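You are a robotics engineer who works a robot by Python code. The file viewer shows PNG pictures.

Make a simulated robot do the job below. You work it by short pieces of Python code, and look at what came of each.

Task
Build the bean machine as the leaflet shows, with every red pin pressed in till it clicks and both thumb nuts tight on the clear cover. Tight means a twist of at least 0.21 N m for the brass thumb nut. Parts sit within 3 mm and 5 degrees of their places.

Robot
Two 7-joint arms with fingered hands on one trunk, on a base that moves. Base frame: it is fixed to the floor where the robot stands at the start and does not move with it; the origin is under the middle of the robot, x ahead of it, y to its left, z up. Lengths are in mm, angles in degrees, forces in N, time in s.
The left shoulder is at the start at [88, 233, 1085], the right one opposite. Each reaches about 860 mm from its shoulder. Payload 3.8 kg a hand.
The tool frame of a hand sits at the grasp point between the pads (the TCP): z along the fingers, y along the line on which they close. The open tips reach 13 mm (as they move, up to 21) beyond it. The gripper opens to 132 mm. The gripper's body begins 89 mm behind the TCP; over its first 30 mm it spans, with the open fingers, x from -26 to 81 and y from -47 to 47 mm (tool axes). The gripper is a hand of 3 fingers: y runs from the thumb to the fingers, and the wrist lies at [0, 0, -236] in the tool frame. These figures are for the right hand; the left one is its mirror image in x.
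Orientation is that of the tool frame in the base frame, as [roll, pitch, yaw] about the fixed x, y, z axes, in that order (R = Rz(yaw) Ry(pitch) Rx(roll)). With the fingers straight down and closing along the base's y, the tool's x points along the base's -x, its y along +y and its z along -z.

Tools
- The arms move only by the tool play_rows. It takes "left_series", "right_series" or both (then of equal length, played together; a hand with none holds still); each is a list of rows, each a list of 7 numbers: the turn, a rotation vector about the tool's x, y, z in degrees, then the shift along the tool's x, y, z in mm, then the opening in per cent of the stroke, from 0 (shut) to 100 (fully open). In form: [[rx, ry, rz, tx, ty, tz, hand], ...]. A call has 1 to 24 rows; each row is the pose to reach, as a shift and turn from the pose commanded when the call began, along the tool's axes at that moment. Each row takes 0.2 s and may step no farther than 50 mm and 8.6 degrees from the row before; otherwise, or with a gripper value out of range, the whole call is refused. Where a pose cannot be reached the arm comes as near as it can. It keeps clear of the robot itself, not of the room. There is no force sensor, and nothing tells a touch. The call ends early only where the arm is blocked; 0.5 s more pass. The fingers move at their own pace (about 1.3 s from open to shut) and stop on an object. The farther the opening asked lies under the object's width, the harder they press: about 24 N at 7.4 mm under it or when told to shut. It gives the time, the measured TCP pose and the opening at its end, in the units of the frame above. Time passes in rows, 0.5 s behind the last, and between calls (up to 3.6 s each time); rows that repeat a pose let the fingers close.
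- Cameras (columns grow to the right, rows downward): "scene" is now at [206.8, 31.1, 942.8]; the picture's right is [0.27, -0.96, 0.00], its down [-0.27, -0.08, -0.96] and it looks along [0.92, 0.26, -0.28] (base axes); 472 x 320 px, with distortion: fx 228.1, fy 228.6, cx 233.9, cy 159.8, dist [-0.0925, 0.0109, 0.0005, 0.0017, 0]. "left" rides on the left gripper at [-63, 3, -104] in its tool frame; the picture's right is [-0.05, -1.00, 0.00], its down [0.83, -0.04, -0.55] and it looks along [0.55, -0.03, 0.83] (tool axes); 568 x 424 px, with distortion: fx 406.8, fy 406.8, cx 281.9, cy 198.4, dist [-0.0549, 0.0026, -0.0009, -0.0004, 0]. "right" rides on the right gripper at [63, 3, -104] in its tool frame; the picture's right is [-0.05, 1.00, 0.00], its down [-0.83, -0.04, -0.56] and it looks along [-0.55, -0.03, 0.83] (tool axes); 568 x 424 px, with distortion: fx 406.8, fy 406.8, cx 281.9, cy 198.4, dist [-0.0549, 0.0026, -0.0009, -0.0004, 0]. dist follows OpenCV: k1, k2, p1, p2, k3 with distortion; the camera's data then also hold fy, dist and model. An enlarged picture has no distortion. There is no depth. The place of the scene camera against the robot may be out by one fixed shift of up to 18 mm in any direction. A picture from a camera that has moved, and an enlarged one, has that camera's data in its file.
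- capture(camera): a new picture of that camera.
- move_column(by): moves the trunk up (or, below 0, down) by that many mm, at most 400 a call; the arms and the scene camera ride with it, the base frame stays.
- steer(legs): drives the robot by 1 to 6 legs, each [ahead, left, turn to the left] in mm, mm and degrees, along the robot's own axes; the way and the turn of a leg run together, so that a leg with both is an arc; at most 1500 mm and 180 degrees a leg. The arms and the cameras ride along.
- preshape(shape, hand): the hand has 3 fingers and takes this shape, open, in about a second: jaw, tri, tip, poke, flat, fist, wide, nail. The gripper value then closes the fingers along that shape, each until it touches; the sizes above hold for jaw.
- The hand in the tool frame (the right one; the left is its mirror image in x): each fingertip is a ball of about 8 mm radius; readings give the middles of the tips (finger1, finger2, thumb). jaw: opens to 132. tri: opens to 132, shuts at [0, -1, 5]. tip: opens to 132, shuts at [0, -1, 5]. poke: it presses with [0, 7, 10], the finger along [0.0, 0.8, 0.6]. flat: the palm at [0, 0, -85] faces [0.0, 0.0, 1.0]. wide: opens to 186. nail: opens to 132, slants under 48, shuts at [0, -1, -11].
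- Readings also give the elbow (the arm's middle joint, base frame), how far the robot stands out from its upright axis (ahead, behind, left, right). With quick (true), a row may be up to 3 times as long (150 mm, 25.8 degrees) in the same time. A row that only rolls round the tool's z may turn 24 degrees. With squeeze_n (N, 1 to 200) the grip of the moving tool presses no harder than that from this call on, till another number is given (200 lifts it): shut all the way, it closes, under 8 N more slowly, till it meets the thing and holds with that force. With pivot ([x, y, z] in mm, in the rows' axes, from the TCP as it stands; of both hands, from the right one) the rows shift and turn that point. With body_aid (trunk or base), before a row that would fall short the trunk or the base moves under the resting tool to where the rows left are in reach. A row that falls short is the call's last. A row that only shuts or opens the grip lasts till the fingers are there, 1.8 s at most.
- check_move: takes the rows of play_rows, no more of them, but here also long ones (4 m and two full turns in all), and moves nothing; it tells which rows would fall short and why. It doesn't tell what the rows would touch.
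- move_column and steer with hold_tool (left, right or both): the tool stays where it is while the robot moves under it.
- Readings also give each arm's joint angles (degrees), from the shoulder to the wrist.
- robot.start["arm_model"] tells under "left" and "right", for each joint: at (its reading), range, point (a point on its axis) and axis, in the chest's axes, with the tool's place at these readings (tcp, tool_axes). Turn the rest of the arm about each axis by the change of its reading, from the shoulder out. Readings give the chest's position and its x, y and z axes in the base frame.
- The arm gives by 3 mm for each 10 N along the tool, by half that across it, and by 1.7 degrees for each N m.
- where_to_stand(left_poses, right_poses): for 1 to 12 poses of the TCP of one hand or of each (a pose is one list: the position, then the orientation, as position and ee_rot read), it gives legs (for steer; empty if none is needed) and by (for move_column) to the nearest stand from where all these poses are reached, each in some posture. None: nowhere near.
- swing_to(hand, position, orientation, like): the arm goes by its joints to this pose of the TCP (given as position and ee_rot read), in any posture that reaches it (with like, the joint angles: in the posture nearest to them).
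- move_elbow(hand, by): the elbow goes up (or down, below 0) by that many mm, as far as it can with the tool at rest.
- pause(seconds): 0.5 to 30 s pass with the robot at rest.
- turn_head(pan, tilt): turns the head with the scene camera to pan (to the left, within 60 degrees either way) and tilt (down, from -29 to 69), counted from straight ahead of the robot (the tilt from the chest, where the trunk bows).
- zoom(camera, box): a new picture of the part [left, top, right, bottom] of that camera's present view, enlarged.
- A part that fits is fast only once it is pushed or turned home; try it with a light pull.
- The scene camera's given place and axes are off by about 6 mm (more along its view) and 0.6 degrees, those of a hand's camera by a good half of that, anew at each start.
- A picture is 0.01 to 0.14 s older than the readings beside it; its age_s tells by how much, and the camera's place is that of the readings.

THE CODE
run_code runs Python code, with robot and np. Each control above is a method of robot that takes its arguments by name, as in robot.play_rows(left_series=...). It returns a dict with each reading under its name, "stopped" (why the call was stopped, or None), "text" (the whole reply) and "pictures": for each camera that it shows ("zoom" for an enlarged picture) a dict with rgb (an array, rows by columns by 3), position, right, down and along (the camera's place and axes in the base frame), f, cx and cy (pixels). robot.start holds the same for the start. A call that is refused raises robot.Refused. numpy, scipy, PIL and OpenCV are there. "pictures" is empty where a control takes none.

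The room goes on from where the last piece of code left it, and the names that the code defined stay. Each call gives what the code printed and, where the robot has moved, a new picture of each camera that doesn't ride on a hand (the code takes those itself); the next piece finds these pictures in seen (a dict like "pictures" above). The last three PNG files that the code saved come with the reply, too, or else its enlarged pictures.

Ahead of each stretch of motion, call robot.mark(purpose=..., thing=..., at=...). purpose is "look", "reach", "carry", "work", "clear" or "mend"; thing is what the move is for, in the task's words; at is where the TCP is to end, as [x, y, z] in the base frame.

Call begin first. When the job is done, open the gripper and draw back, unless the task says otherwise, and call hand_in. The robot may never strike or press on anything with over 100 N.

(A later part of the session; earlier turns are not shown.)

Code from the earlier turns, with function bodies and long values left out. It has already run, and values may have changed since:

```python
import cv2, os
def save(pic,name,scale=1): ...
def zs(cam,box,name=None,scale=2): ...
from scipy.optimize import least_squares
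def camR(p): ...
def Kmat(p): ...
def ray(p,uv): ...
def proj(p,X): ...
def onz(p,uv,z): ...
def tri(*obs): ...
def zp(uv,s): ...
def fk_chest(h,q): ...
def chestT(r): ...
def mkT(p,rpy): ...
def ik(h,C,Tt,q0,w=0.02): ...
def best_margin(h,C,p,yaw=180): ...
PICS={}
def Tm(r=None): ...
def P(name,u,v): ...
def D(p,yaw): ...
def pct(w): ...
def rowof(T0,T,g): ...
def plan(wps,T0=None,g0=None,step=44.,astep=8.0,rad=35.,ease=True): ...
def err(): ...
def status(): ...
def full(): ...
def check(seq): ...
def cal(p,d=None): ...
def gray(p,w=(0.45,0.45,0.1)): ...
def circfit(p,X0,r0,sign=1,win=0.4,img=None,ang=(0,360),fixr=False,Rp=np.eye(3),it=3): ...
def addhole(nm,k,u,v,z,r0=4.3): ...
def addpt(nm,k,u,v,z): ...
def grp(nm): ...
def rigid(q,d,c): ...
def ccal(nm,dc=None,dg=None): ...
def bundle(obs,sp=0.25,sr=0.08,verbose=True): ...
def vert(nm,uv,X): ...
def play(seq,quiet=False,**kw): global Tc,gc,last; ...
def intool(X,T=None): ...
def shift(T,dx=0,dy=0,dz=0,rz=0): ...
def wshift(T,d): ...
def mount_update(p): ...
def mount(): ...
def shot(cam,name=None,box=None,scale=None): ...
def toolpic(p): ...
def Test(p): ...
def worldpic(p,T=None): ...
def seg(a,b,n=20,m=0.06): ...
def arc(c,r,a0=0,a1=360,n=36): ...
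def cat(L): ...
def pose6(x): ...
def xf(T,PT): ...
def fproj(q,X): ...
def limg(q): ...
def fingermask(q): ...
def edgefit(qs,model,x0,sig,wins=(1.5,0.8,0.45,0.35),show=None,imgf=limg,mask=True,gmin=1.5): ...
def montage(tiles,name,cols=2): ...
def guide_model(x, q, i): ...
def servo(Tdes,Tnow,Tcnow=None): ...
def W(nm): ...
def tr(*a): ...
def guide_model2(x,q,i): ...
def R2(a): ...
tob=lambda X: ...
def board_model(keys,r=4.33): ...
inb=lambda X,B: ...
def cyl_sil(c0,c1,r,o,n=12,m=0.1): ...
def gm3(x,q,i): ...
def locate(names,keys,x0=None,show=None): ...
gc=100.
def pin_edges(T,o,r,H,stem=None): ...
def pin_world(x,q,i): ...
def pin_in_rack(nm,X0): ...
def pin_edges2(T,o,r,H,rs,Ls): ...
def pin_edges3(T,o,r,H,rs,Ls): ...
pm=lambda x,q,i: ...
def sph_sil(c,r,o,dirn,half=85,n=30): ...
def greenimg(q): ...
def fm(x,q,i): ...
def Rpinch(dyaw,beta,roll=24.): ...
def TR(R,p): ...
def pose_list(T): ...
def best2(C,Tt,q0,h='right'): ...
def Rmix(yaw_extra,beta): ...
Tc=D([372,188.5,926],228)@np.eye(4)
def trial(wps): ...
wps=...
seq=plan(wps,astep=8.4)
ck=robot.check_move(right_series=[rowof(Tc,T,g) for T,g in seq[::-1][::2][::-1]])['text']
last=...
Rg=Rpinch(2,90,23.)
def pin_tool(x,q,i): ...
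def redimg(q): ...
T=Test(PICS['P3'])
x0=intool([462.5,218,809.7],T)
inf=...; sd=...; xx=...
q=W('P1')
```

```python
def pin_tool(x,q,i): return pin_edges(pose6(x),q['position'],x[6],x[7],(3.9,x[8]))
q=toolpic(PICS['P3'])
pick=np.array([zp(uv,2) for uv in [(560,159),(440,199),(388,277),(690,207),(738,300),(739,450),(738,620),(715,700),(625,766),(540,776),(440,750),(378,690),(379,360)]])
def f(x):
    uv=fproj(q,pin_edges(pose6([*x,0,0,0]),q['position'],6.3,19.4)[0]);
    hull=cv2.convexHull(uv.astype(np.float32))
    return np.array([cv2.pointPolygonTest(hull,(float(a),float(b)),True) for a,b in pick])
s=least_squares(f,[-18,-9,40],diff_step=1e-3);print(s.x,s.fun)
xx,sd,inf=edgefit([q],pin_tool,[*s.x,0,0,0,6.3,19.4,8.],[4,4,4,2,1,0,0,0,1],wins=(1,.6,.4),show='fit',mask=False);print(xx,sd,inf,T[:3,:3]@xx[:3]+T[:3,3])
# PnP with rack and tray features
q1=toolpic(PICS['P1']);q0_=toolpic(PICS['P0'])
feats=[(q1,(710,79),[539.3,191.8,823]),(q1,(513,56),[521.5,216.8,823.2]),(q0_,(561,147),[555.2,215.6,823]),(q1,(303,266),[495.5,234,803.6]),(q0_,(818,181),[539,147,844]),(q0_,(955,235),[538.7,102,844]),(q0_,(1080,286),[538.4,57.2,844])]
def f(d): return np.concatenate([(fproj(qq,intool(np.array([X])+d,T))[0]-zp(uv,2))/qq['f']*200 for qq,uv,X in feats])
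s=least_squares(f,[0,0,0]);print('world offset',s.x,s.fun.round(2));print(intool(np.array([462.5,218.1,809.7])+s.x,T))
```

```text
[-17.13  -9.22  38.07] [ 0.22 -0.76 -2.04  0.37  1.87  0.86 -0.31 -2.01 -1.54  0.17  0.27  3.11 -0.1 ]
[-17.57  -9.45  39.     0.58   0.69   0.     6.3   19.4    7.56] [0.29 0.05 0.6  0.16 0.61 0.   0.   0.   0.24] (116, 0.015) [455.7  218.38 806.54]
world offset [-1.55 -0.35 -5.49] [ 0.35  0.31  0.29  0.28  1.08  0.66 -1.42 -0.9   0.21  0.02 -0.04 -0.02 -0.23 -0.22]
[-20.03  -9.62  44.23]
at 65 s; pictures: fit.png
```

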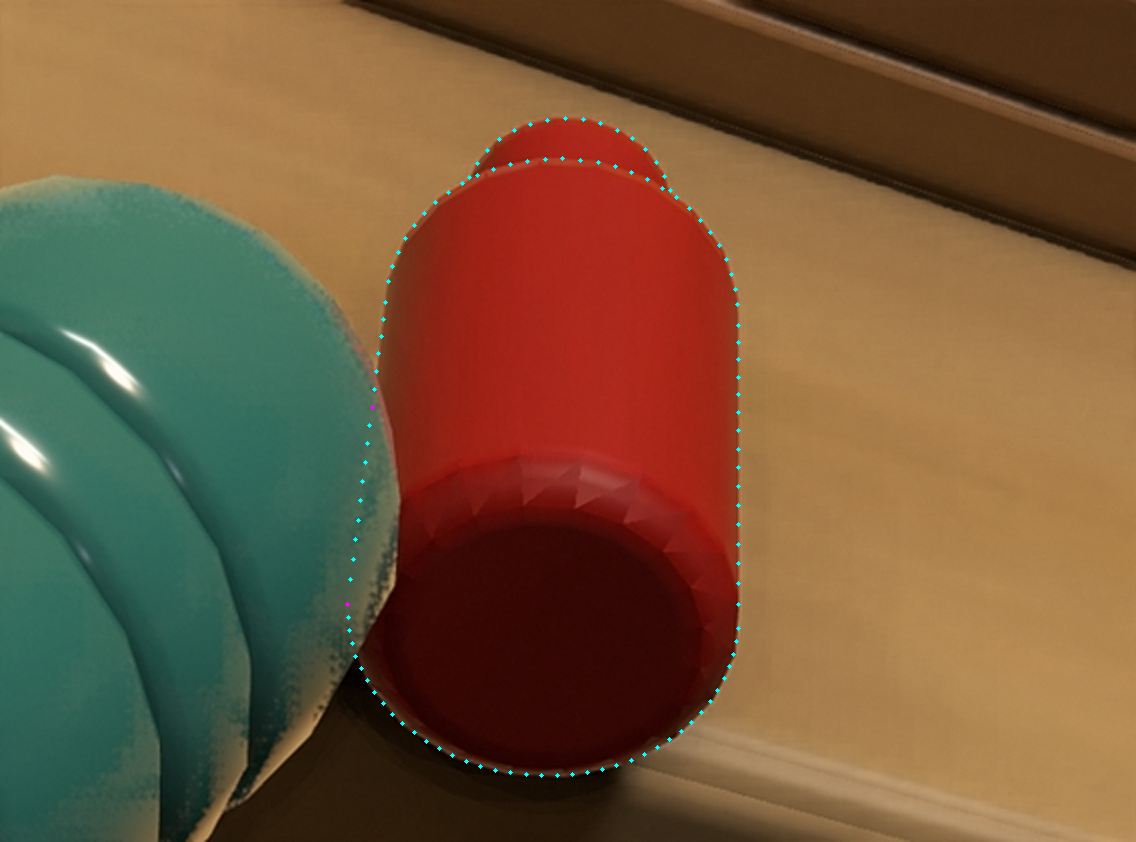

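```python
for nm,X0 in [('N0',[539.9,192.3]),('M3',[539.8,191.7]),('H2',[538,100.6]),('N7',[539.5,147]),('A4',[538,192])]:
    x2,sd,inf=edgefit([W(nm)],pin_world,[*X0,823,0,0,0,6.4,19.6],[3,3,0,0,0,0,.5,2],wins=(1.5,.8,.4),mask=False,show='fit_'+nm if nm=='N0' else None);print(nm,x2,inf)
qs_=ccal('P2')
print('scene P2',onz(qs_,zp((499,105),2.3),823),onz(qs_,zp((367,134),2.3),823),onz(qs_,zp((299,312),2.3),803.4))
print('tri hole',tr(('P2',(499,105)),('P1',(710,79))),'rackFL',tr(('P2',(367,134)),('P1',(513,56))),'tray',tr(('P2',(299,312)),('P1',(303,266))))
```

```text
N0 [539.99 192.5  823.     0.     0.     0.     6.49  18.98] (102, 0.03)
M3 [539.83 191.74 823.     0.     0.     0.     6.43  19.14] (102, 0.027)
H2 [538.01 100.64 823.     0.     0.     0.     6.36  19.54] (102, 0.027)
N7 [538.65 148.18 823.     0.     0.     0.     6.34  18.84] (102, 0.056)
A4 [538.67 191.18 823.     0.     0.     0.     6.42  19.13] (101, 0.098)
scene P2 [534.06 192.13 823.  ] [516.84 217.22 823.  ] [491.77 231.42 803.4 ]
tri hole (array([530.77, 193.3 , 821.9 ]), [2.01, 2.01]) rackFL (array([516.16, 217.22, 821.17]), [1.95, 1.95]) tray (array([486.5 , 232.54, 803.41]), [1.99, 1.99])
at 65 s; pictures: fit_N0.png
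```

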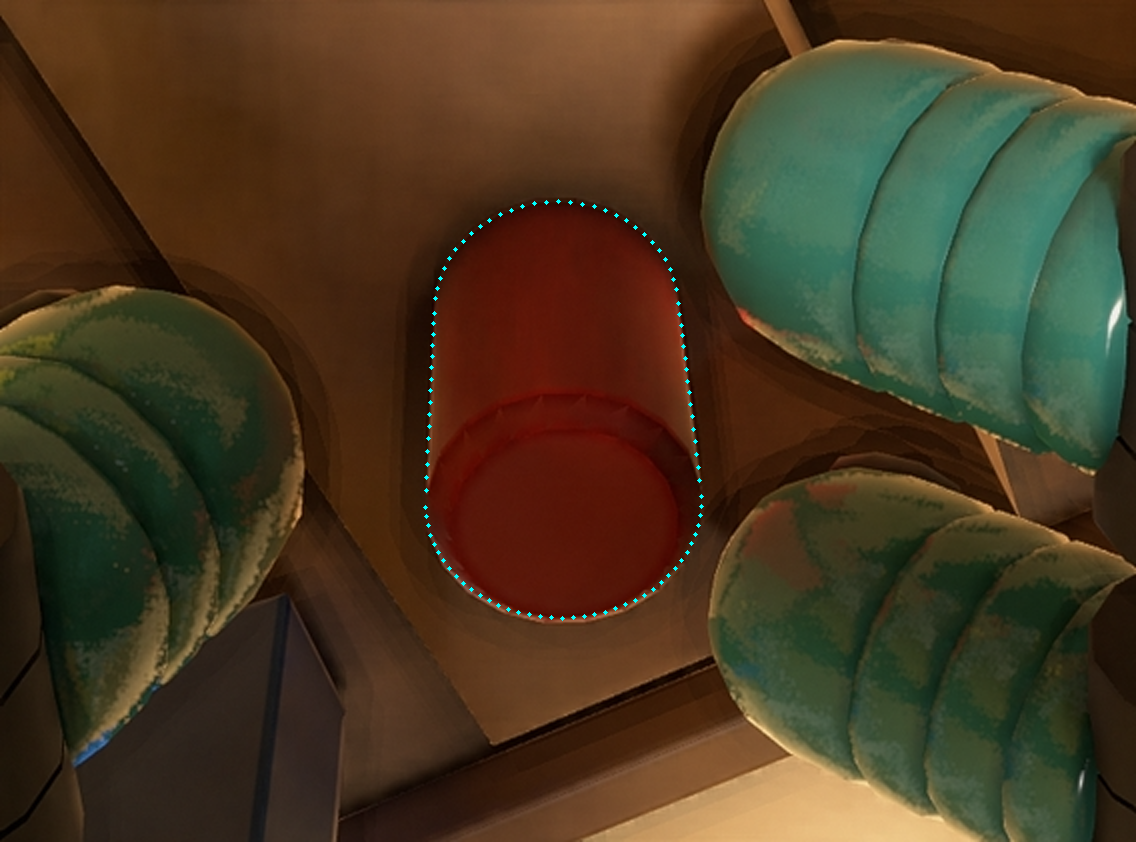

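```python
PR,PH=6.42,19.6
nvec=np.array([np.cos(np.radians(23)),np.sin(np.radians(23)),0])
d=np.array([-8.5,-7.95,25.])+2.6*nvec
T1=shift(Tc,d[0],d[1],0)
play([(shift(Tc,d[0]*.6,d[1]*.6,1),gc),(shift(T1,0,0,4),gc),(shift(T1,0,0,11),gc),(shift(T1,0,0,19),gc),(shift(T1,0,0,24),gc),(shift(T1,0,0,25),gc)])
shot('right','P4',[215,140,345,240]);shot('scene','P5',[325,145,404,210])
xx,sd,inf=edgefit([toolpic(PICS['P4'])],pin_tool,[-13,-2.8,16.7,0,0,0,PR,PH,7.7],[4,4,4,2,1,0,0,0,0],wins=(2.5,1.5,1,.6,.4),show='fit',mask=False);print(xx,sd,inf)
```

```text
t 66.2 pos [443.2, 217.7, 817.1] [89.9, -67.2, 91.9] w 21.5 err [ 0.4 -0.2 -0.6] [ 0.2  -0.03 -0.19]
[-11.85  -3.97  14.67   0.51   1.23   0.     6.42  19.6    7.7 ] [0.2  0.04 0.34 0.16 0.35 0.   0.   0.   0.  ] (112, 0.022)
at 66 s; pictures: scene, P4.png, P5.png, fit.png
```

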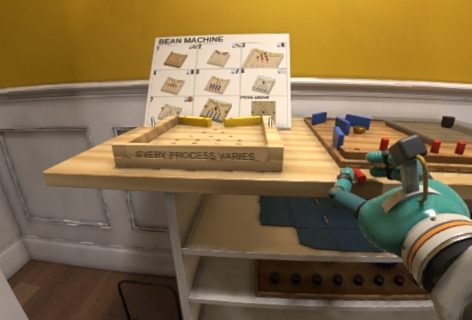

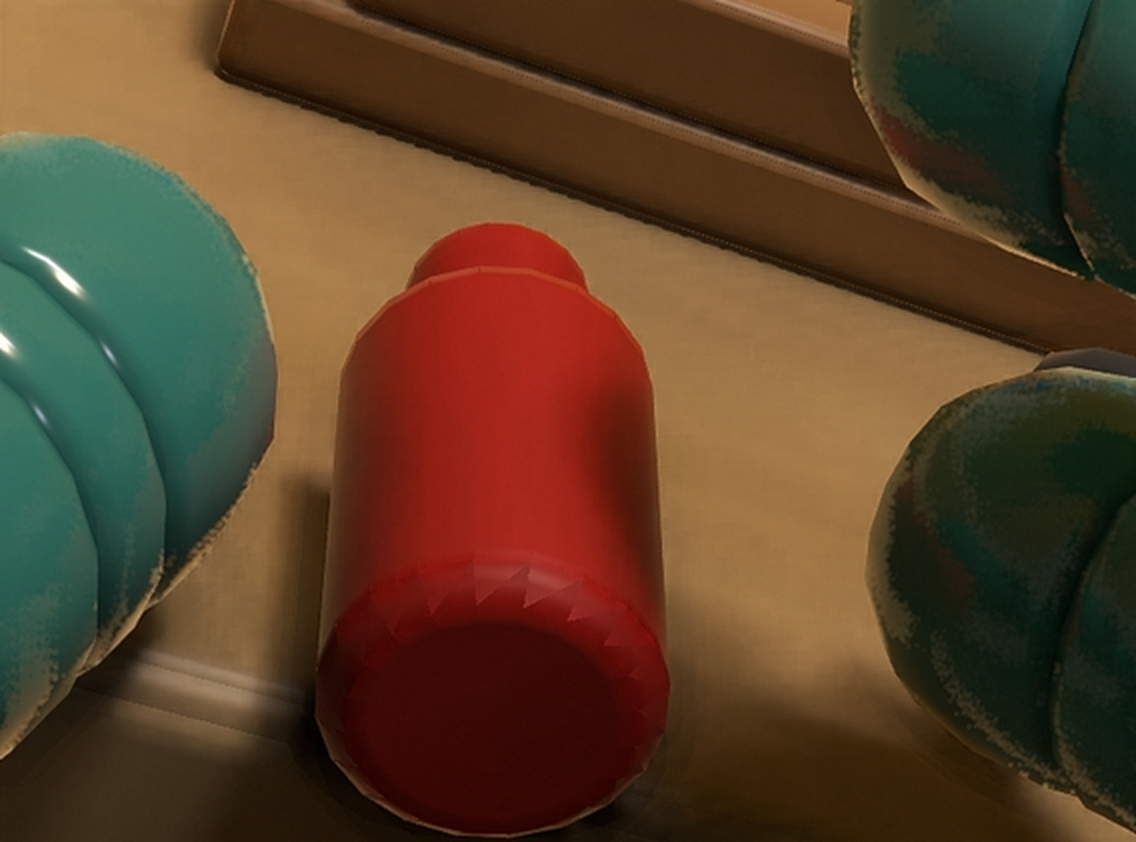

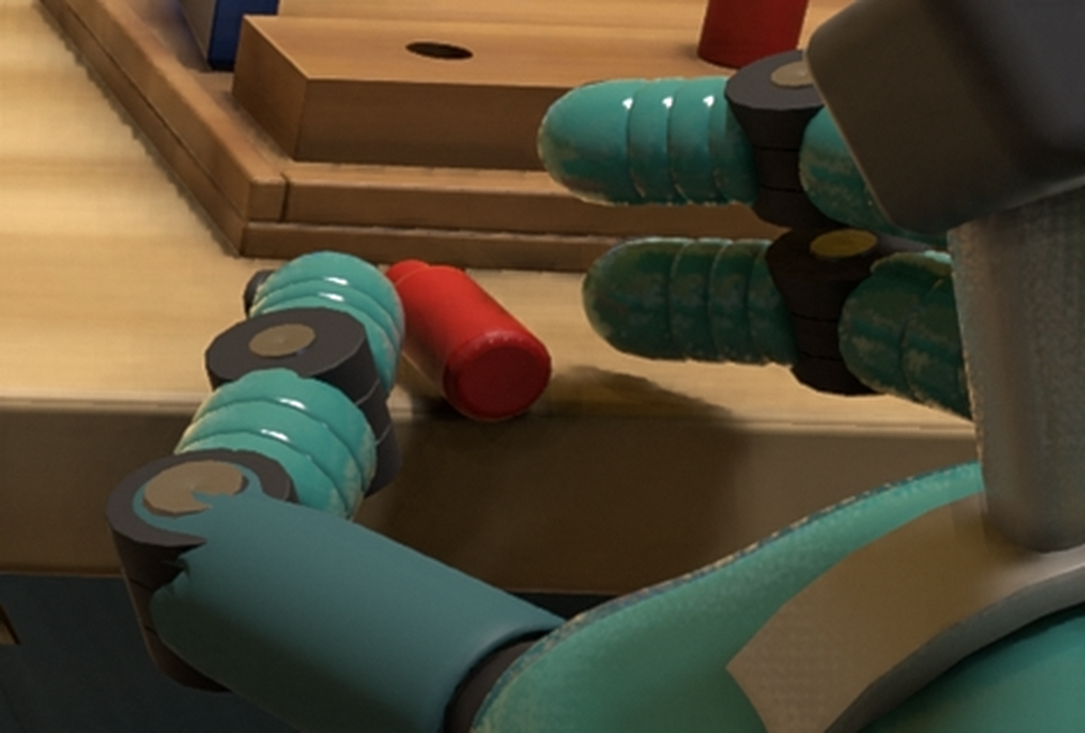

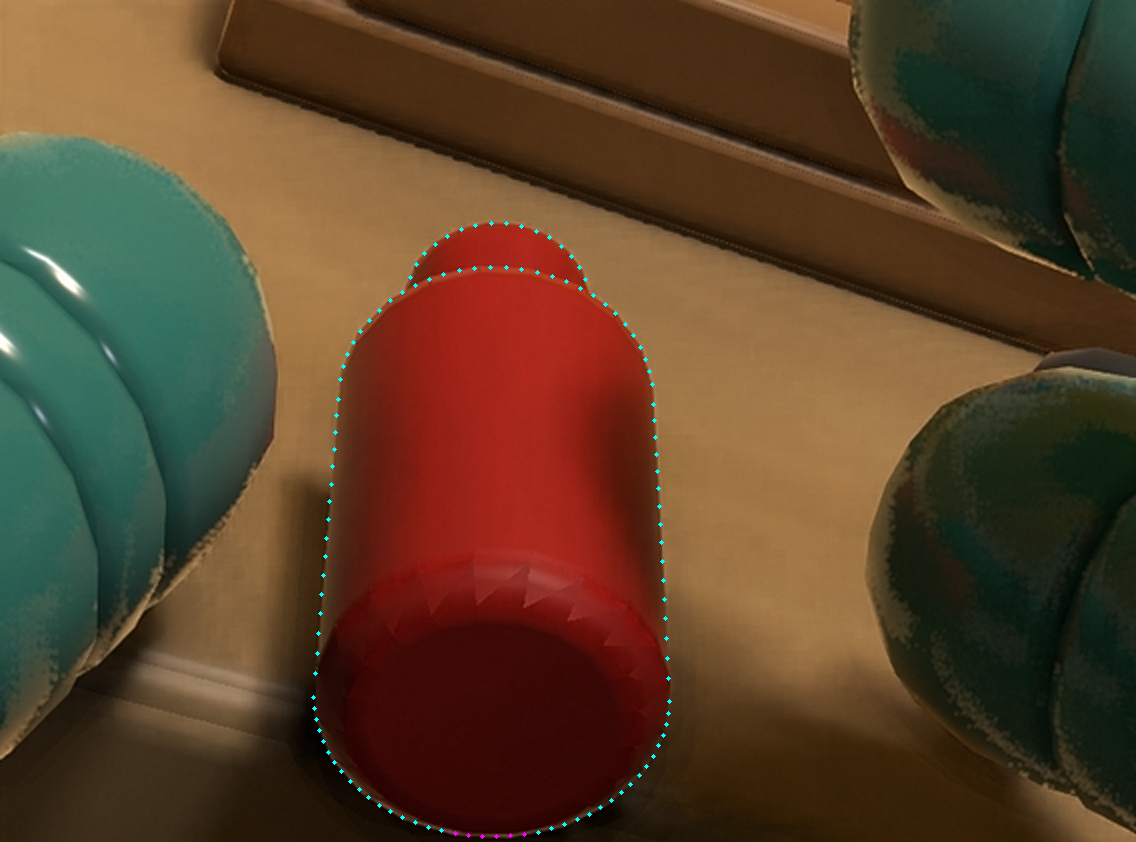

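```python
T1=shift(Tc,-1.5,-2.1,-1.6)
play([(shift(Tc,-0.3,-1.2,-1.6),pct(16)),(T1,pct(12.5))],quiet=True)
shot('right','P6',[215,140,345,240])
xx,sd,inf=edgefit([toolpic(PICS['P6'])],pin_tool,[-10.4,-1.9,16.3,0.5,1,0,PR,PH,7.7],[4,4,4,2,1,0,0,0,0],wins=(2,1.5,1,.6,.4),mask=False);print(xx,inf);status()
play([(Tc,pct(6))]);full()
shot('right','P7',[215,140,345,240]);shot('scene','P8',[325,145,404,210])
```

```text
[-10.62  -1.54  17.01   1.32   1.25   0.     6.42  19.6    7.7 ] (109, 0.03)
t 67.1 pos [441.6, 219.1, 814.6] [90.0, -67.2, 91.8] w 15.2 err [ 0.4 -0.1 -0.9] [ 0.2   0.01 -0.2 ]
t 67.8 pos [441.7, 219.1, 814.8] [89.9, -67.2, 91.8] w 10.5 err [ 0.5 -0.1 -0.7] [ 0.2  -0.03 -0.29]
 tips [[11.8, 5.4, 0.9], [-12.3, 14.0, 4.0], [-0.2, -7.6, 1.3]] q [8.6, 25.5, -29.9, 131.9, -71.4, -60.8, 141.9] chest [-25.4, 312.5, 1077.6] base [-61.9, 301.9, 19.9]
at 68 s; pictures: scene, P6.png, P7.png, P8.png
```

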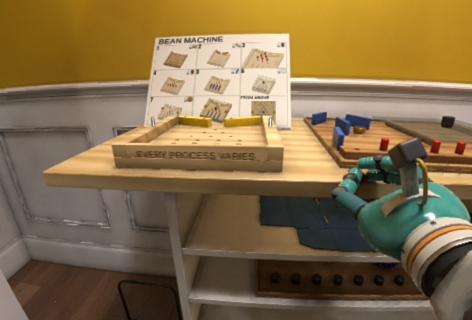

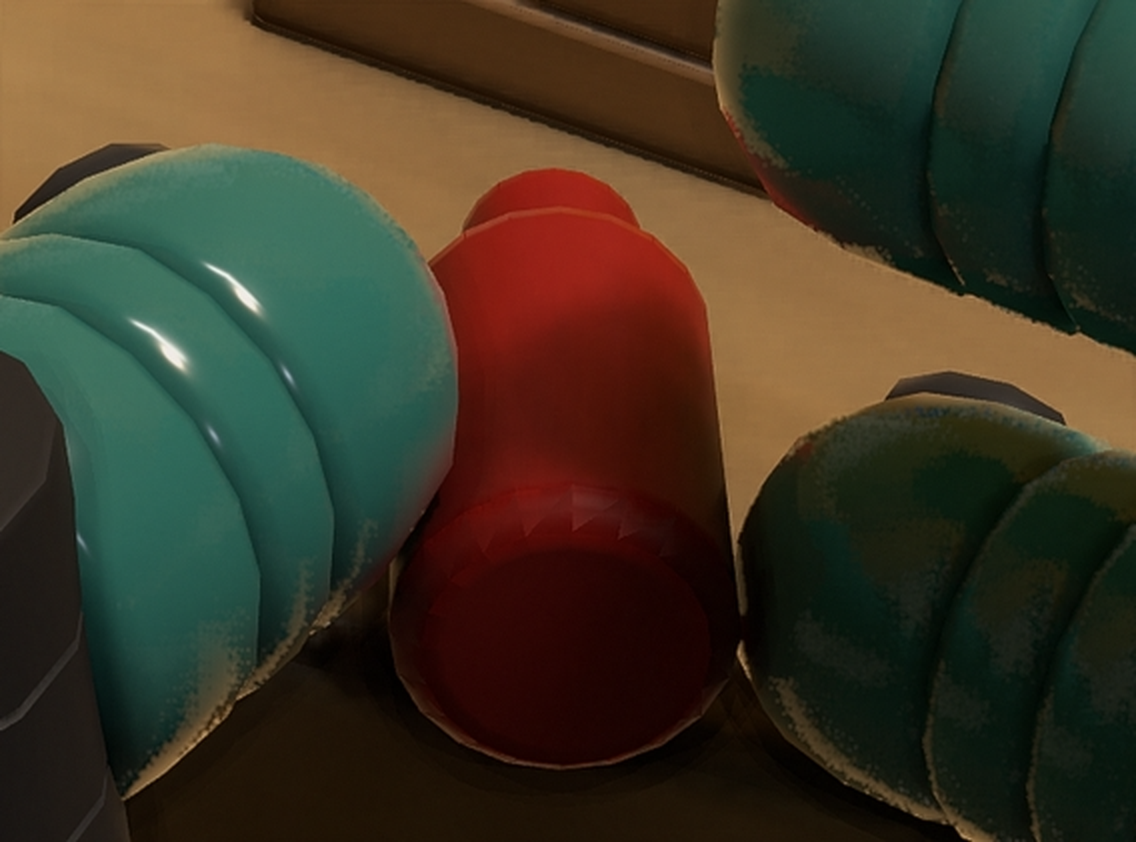

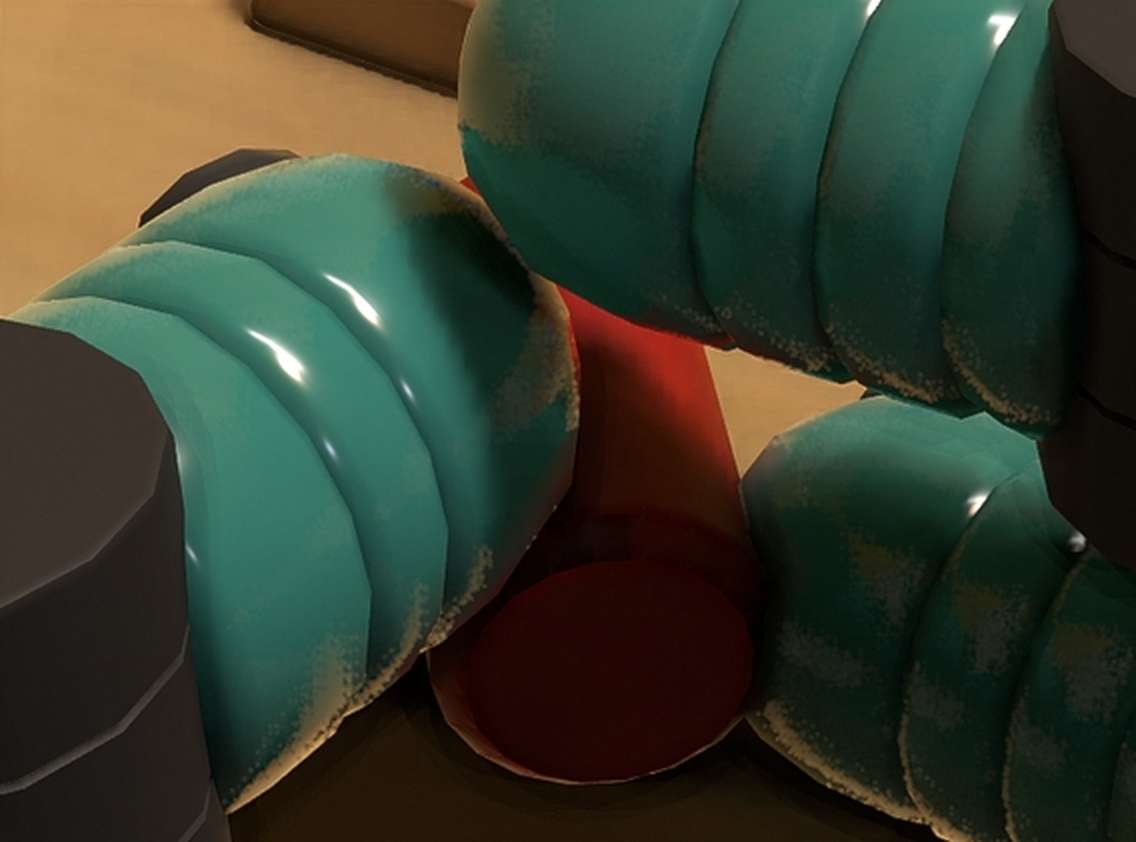

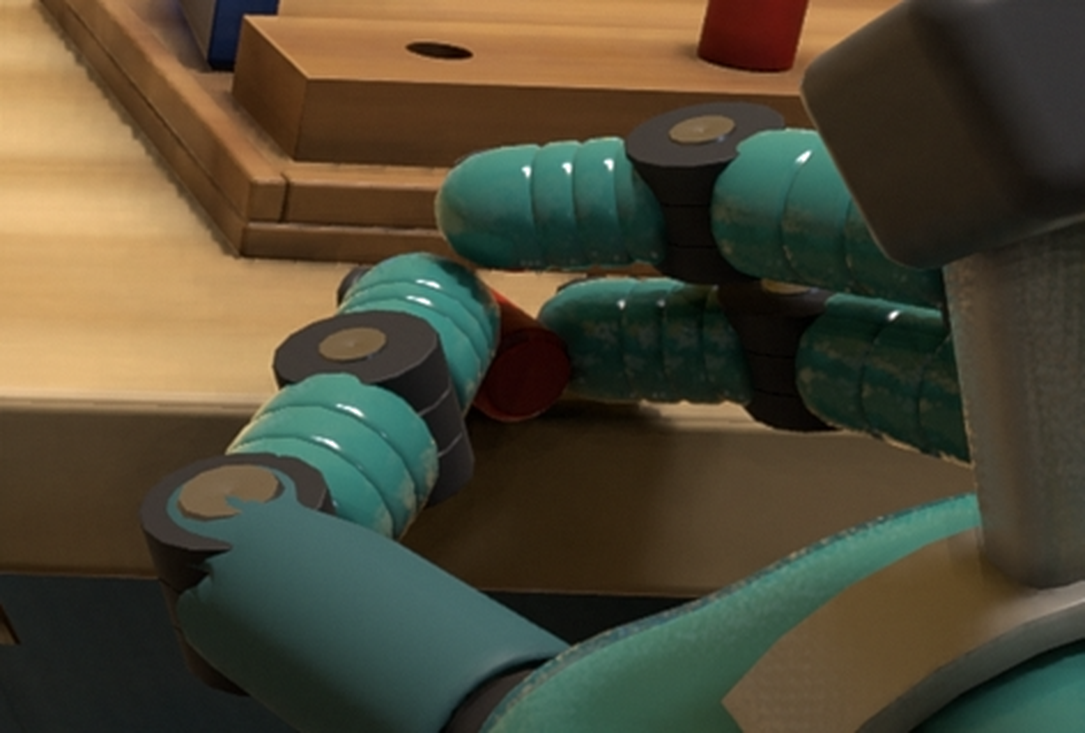

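```python
play([(wshift(Tc,d),gc) for d in ([1.5,0,1.5],[5,0,4],[9,0,6])]);full()
shot('right','P9',[215,140,345,240]);shot('scene','P10',[325,145,404,210])
```

```text
t 69.1 pos [451.6, 221.3, 821.3] [89.9, -67.2, 91.8] w 7.6 err [ 1.4  2.1 -0.2] [ 0.2  -0.03 -0.29]
 tips [[12.0, 8.5, 3.6], [-12.1, 11.2, 4.6], [0.1, -12.2, 4.3]] q [10.4, 26.0, -29.1, 131.9, -69.1, -61.4, 140.6] chest [-24.3, 311.7, 1078.6] base [-61.9, 301.9, 19.9]
at 69 s; pictures: scene, P9.png, P10.png
```

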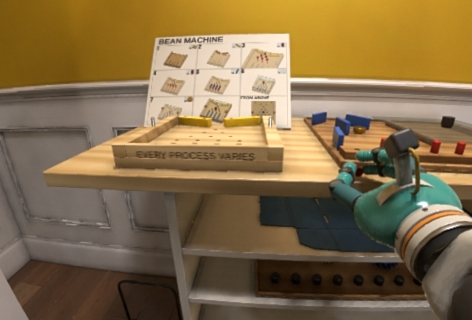

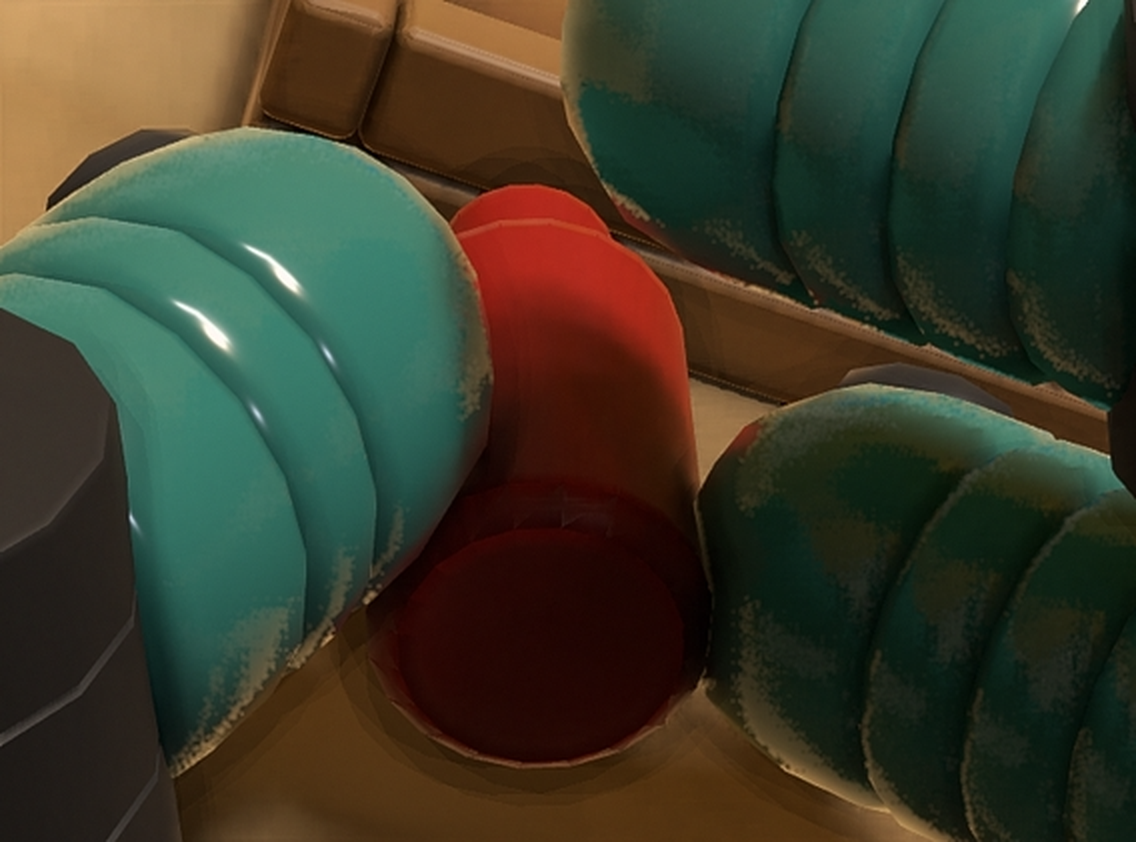

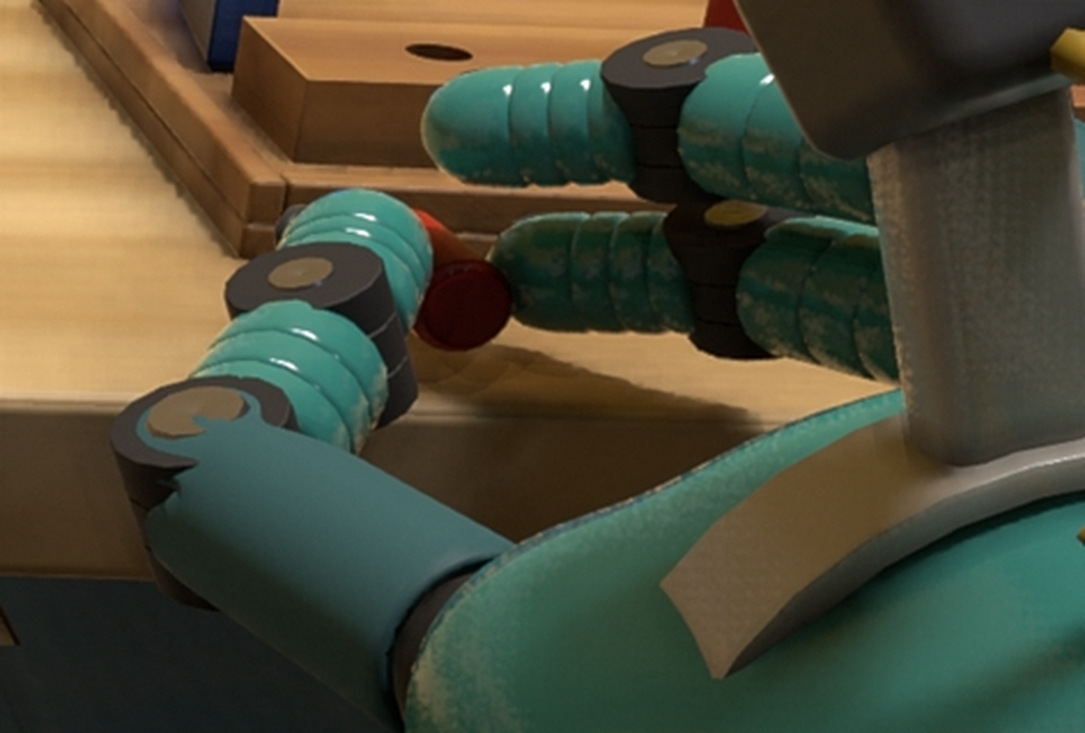

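```python
def pin_inhand(nm,x0,sig=(2,2,2,5,5,0,0,0,0),show=None,wins=(2,1.2,.7,.4)):
    xx,sd,inf=edgefit([toolpic(PICS[nm])],pin_tool,[*x0[:6],PR,PH,7.7],sig,wins=wins,show=show,mask=True)
    return xx,sd,inf
xa,sd,inf=pin_inhand('P9',[-10.6,-2.5,17,3,1,0],show='fit9');print(xa,sd,inf)
robot.mark(purpose='mend',thing='red pin 1, lift it over the tray and turn it upright',at=[545,190,915])
play(plan([(TR(Rmix(2,90),[462,217,850]),None),(TR(Rmix(8,90),[500,211,872]),None),(TR(Rmix(20,84),[560,200,895]),None)],step=35,rad=20));full()
shot('right','Q0',[215,140,345,240])
xb_,sd,inf=pin_inhand('Q0',xa,show='fit');print(xb_,sd,inf)
wps=[(TR(Rmix(35,70),[585,190,905]),None),(TR(Rmix(70,35),[565,175,915]),None),(TR(Rmix(110,0),[520,180,915]),None)]
seq=plan(wps,astep=8.4);print(len(seq),check(seq))
```

```text
[-11.93  -2.63  18.44   1.81  -0.88   0.     6.42  19.6    7.7 ] [0.44 0.06 0.75 0.38 0.63 0.   0.   0.   0.  ] (59, 0.029)
t 71.5 pos [559.3, 200.0, 893.8] [98.6, -46.0, 85.6] w 6.2 err [-0.7  0.  -1.2] [ 0.32 -0.03 -0.22]
 tips [[12.1, 9.0, 4.8], [-12.1, 11.2, 4.6], [0.1, -12.2, 4.3]] q [29.2, 39.7, -16.3, 133.6, -32.5, -72.3, 106.6] chest [-25.2, 311.5, 1076.8] base [-61.9, 301.9, 19.9]
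[-12.98  -3.35  18.18   2.95  -1.96   0.     6.42  19.6    7.7 ] [0.41 0.05 0.67 0.27 0.52 0.   0.   0.   0.  ] (64, 0.019)
16 every row is in reach
right fingertips at the last pose, as now bent (base frame): [[517.0, 195.0, 910.0], [536.0, 180.0, 910.0], [511.0, 171.0, 911.0]]
at 72 s; pictures: scene, fit9.png, Q0.png, fit.png
```

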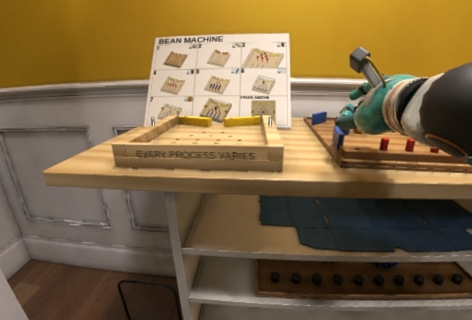

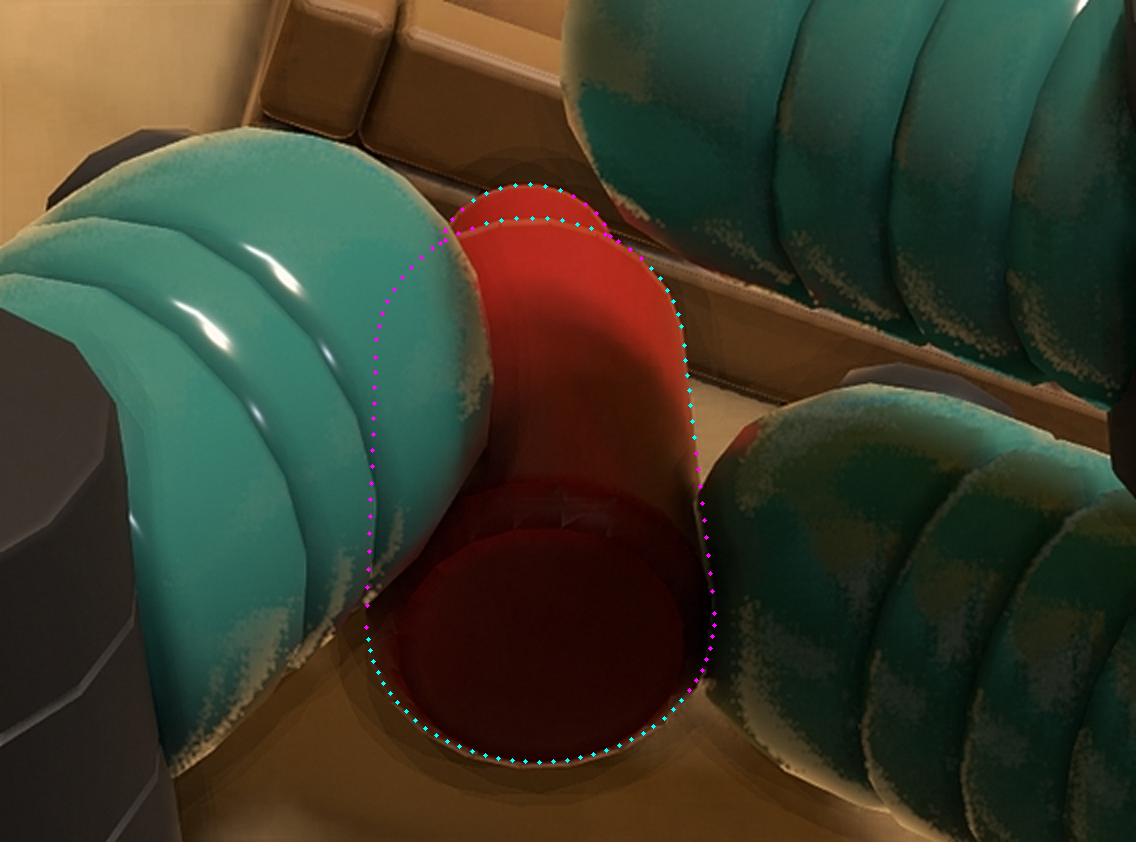

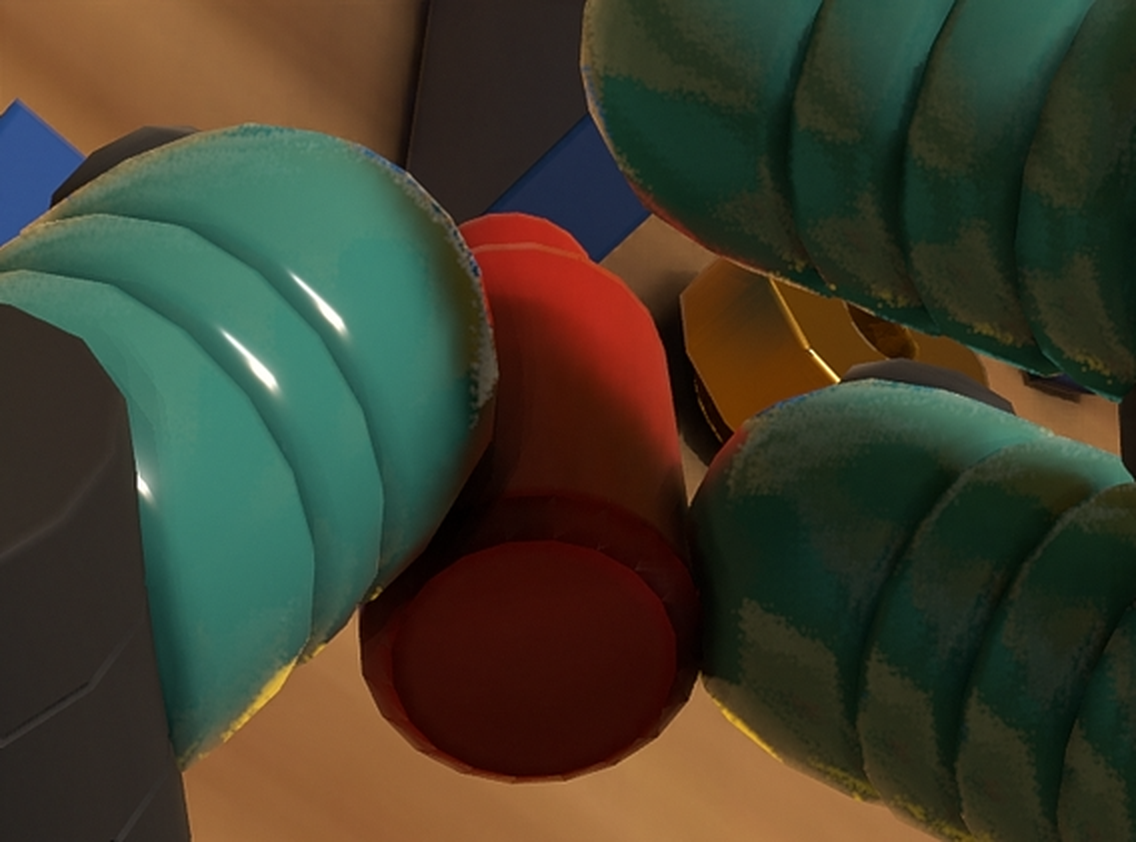

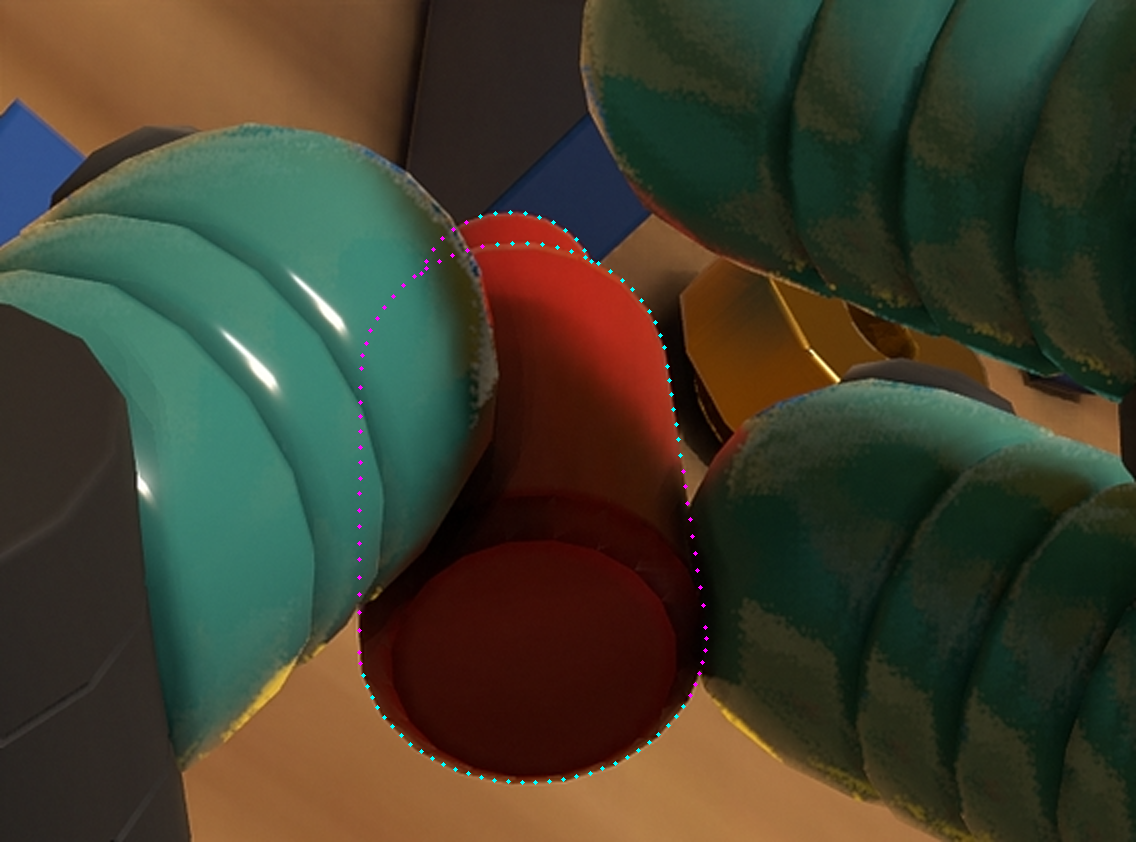

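```python
Rv=Rmix(115,0)
hole=np.array([534.,191,823])
tip=np.array([-13.8,-4.2,27.4])
Th=TR(Rv,hole+[0,0,16]-Rv@tip);print(Th[:3,3])
wps=[(TR(Rmix(38,68),[583,190,903]),None),(TR(Rmix(75,33),[560,185,903]),None),(wshift(Th,[0,0,18]),None)]
seq=plan(wps,astep=15,step=45)+[(wshift(Th,[0,0,6]),gc),(Th,gc)]
ck=check(seq);print(len(seq),ck)
if ck.startswith('every'):
    play(seq,quick=True,squeeze_n=5);full()
    shot('right','Q1',[215,100,375,240]);shot('right','Q2');shot('scene','Q3',[335,115,414,180])
```

```text
[525.92 202.95 866.4 ]
12 every row is in reach
right fingertips at the last pose, as now bent (base frame): [[522.0, 218.0, 862.0], [542.0, 204.0, 862.0], [518.0, 194.0, 863.0]]
t 74.4 pos [526.4, 204.1, 866.5] [179.6, 0.1, 140.9] w 5.7 err [0.5 1.2 0.1] [ 0.25 -0.33 -0.1 ]
 tips [[11.9, 9.7, 4.0], [-12.4, 10.7, 6.3], [0.1, -12.2, 4.3]] q [83.7, 73.3, -43.8, 101.5, 87.0, -99.9, 15.4] chest [-24.5, 311.6, 1075.9] base [-61.8, 301.9, 19.9]
at 74 s; pictures: scene, Q1.png, Q2.png, Q3.png
```

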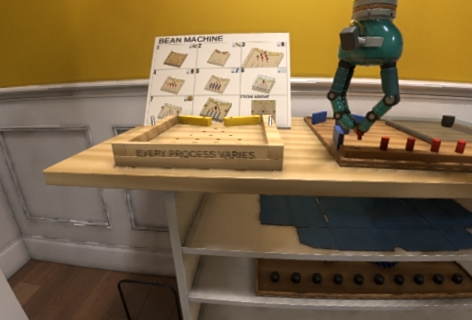

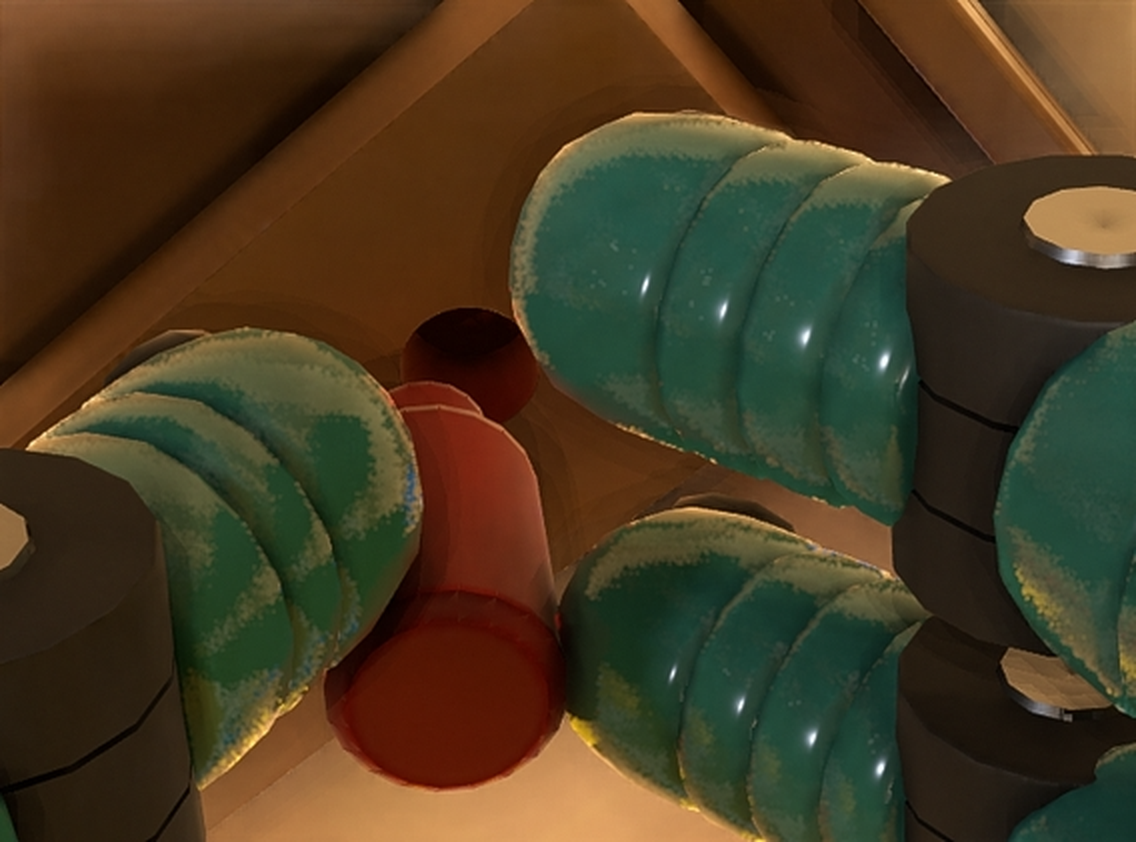

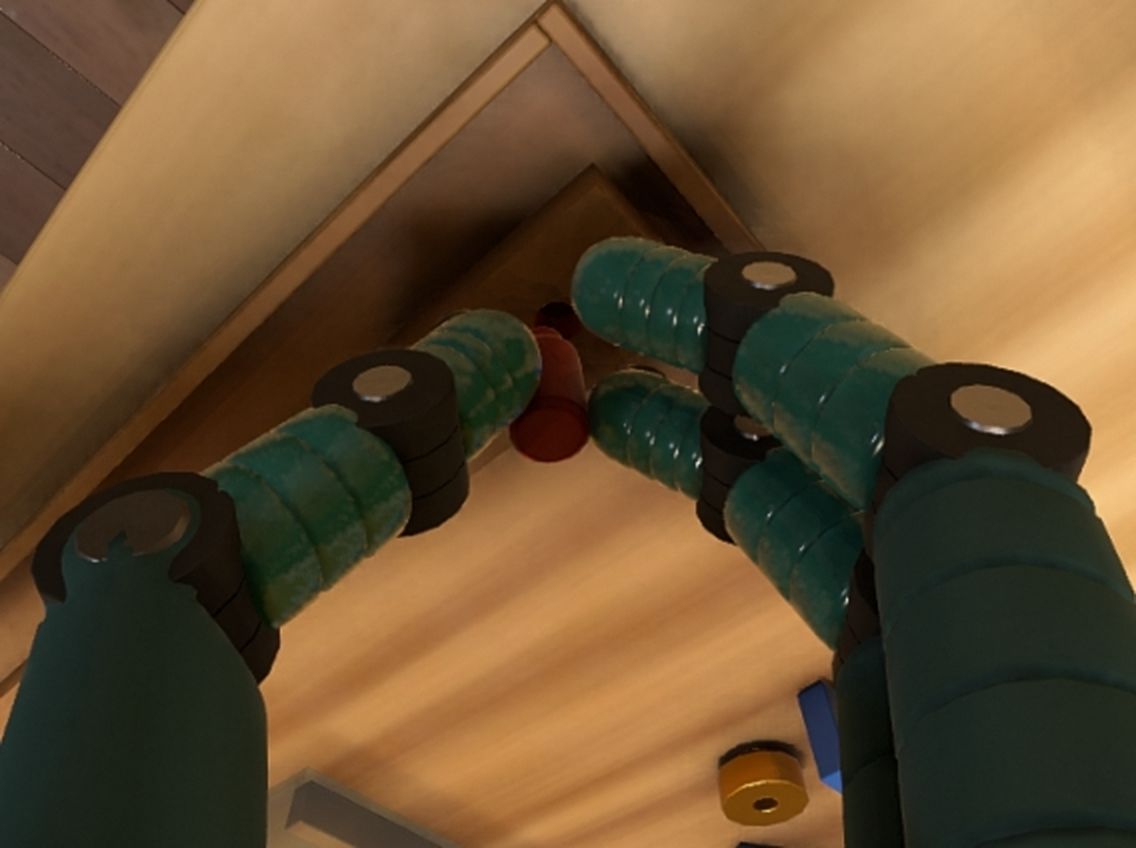

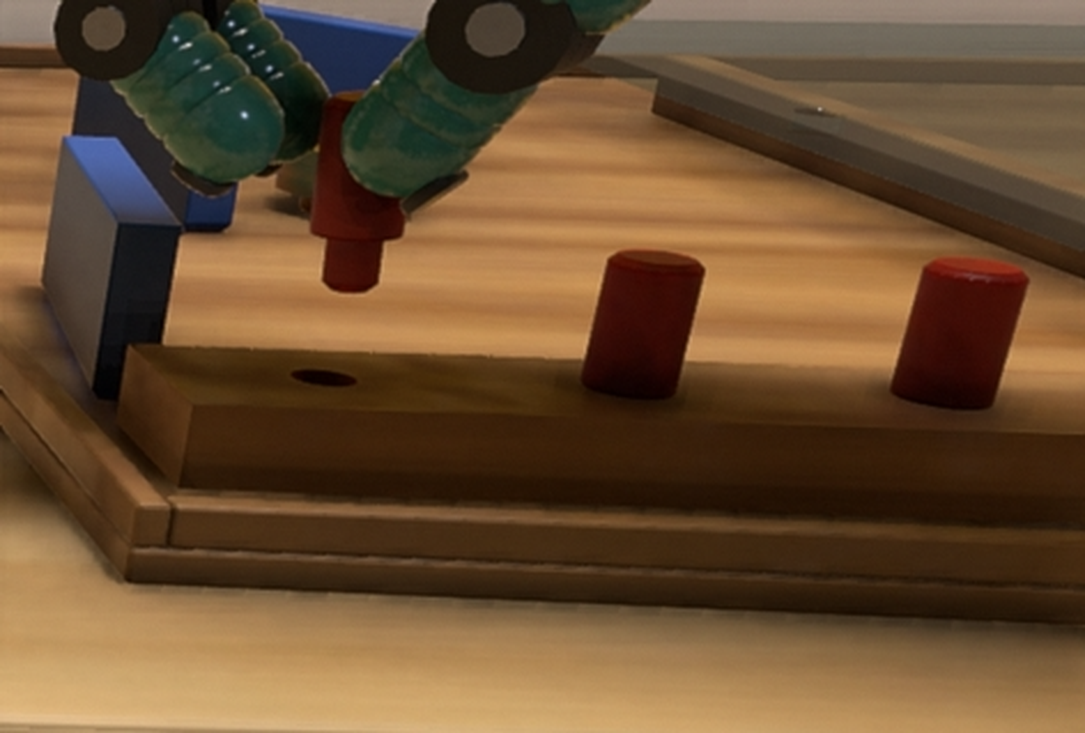

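```python
xc,sd,inf=pin_inhand('Q1',[-14.3,-4.2,18.2,4,-3,0],sig=(2,2,0.7,5,5,0,0,0,0),show='fit');print(xc,sd,inf)
tipc=(pose6(xc)@[0,0,8.5,1])[:3]
T=Test(PICS['Q1']);q=W('Q1')
X=onz(q,zp((470,368),2),823)
m=lambda x,q,i: arc([x[0],x[1],823],x[2],141-95,141+95,30)
xh,sd,inf=edgefit([q],m,[X[0],X[1],4.7],[2,2,0.2],mask=True,show='fith');print(xh,sd,inf)
ht=intool([xh[0],xh[1],823],T);print('tip',tipc,'hole',ht,'world diff',T[:3,:3]@(ht-tipc))
```

```text
[-12.55  -3.9   18.83   3.69  -1.2    0.     6.42  19.6    7.7 ] [0.31 0.05 0.51 0.27 0.43 0.   0.   0.   0.  ] (69, 0.033)
[538.74 191.44   4.6 ] [0.18 0.1  0.16] (20, 0.022)
tip [-12.73  -4.45  27.31] hole [-17.41  -1.97  43.83] world diff [  5.3   -0.96 -16.5 ]
at 74 s; pictures: fit.png, fith.png
```

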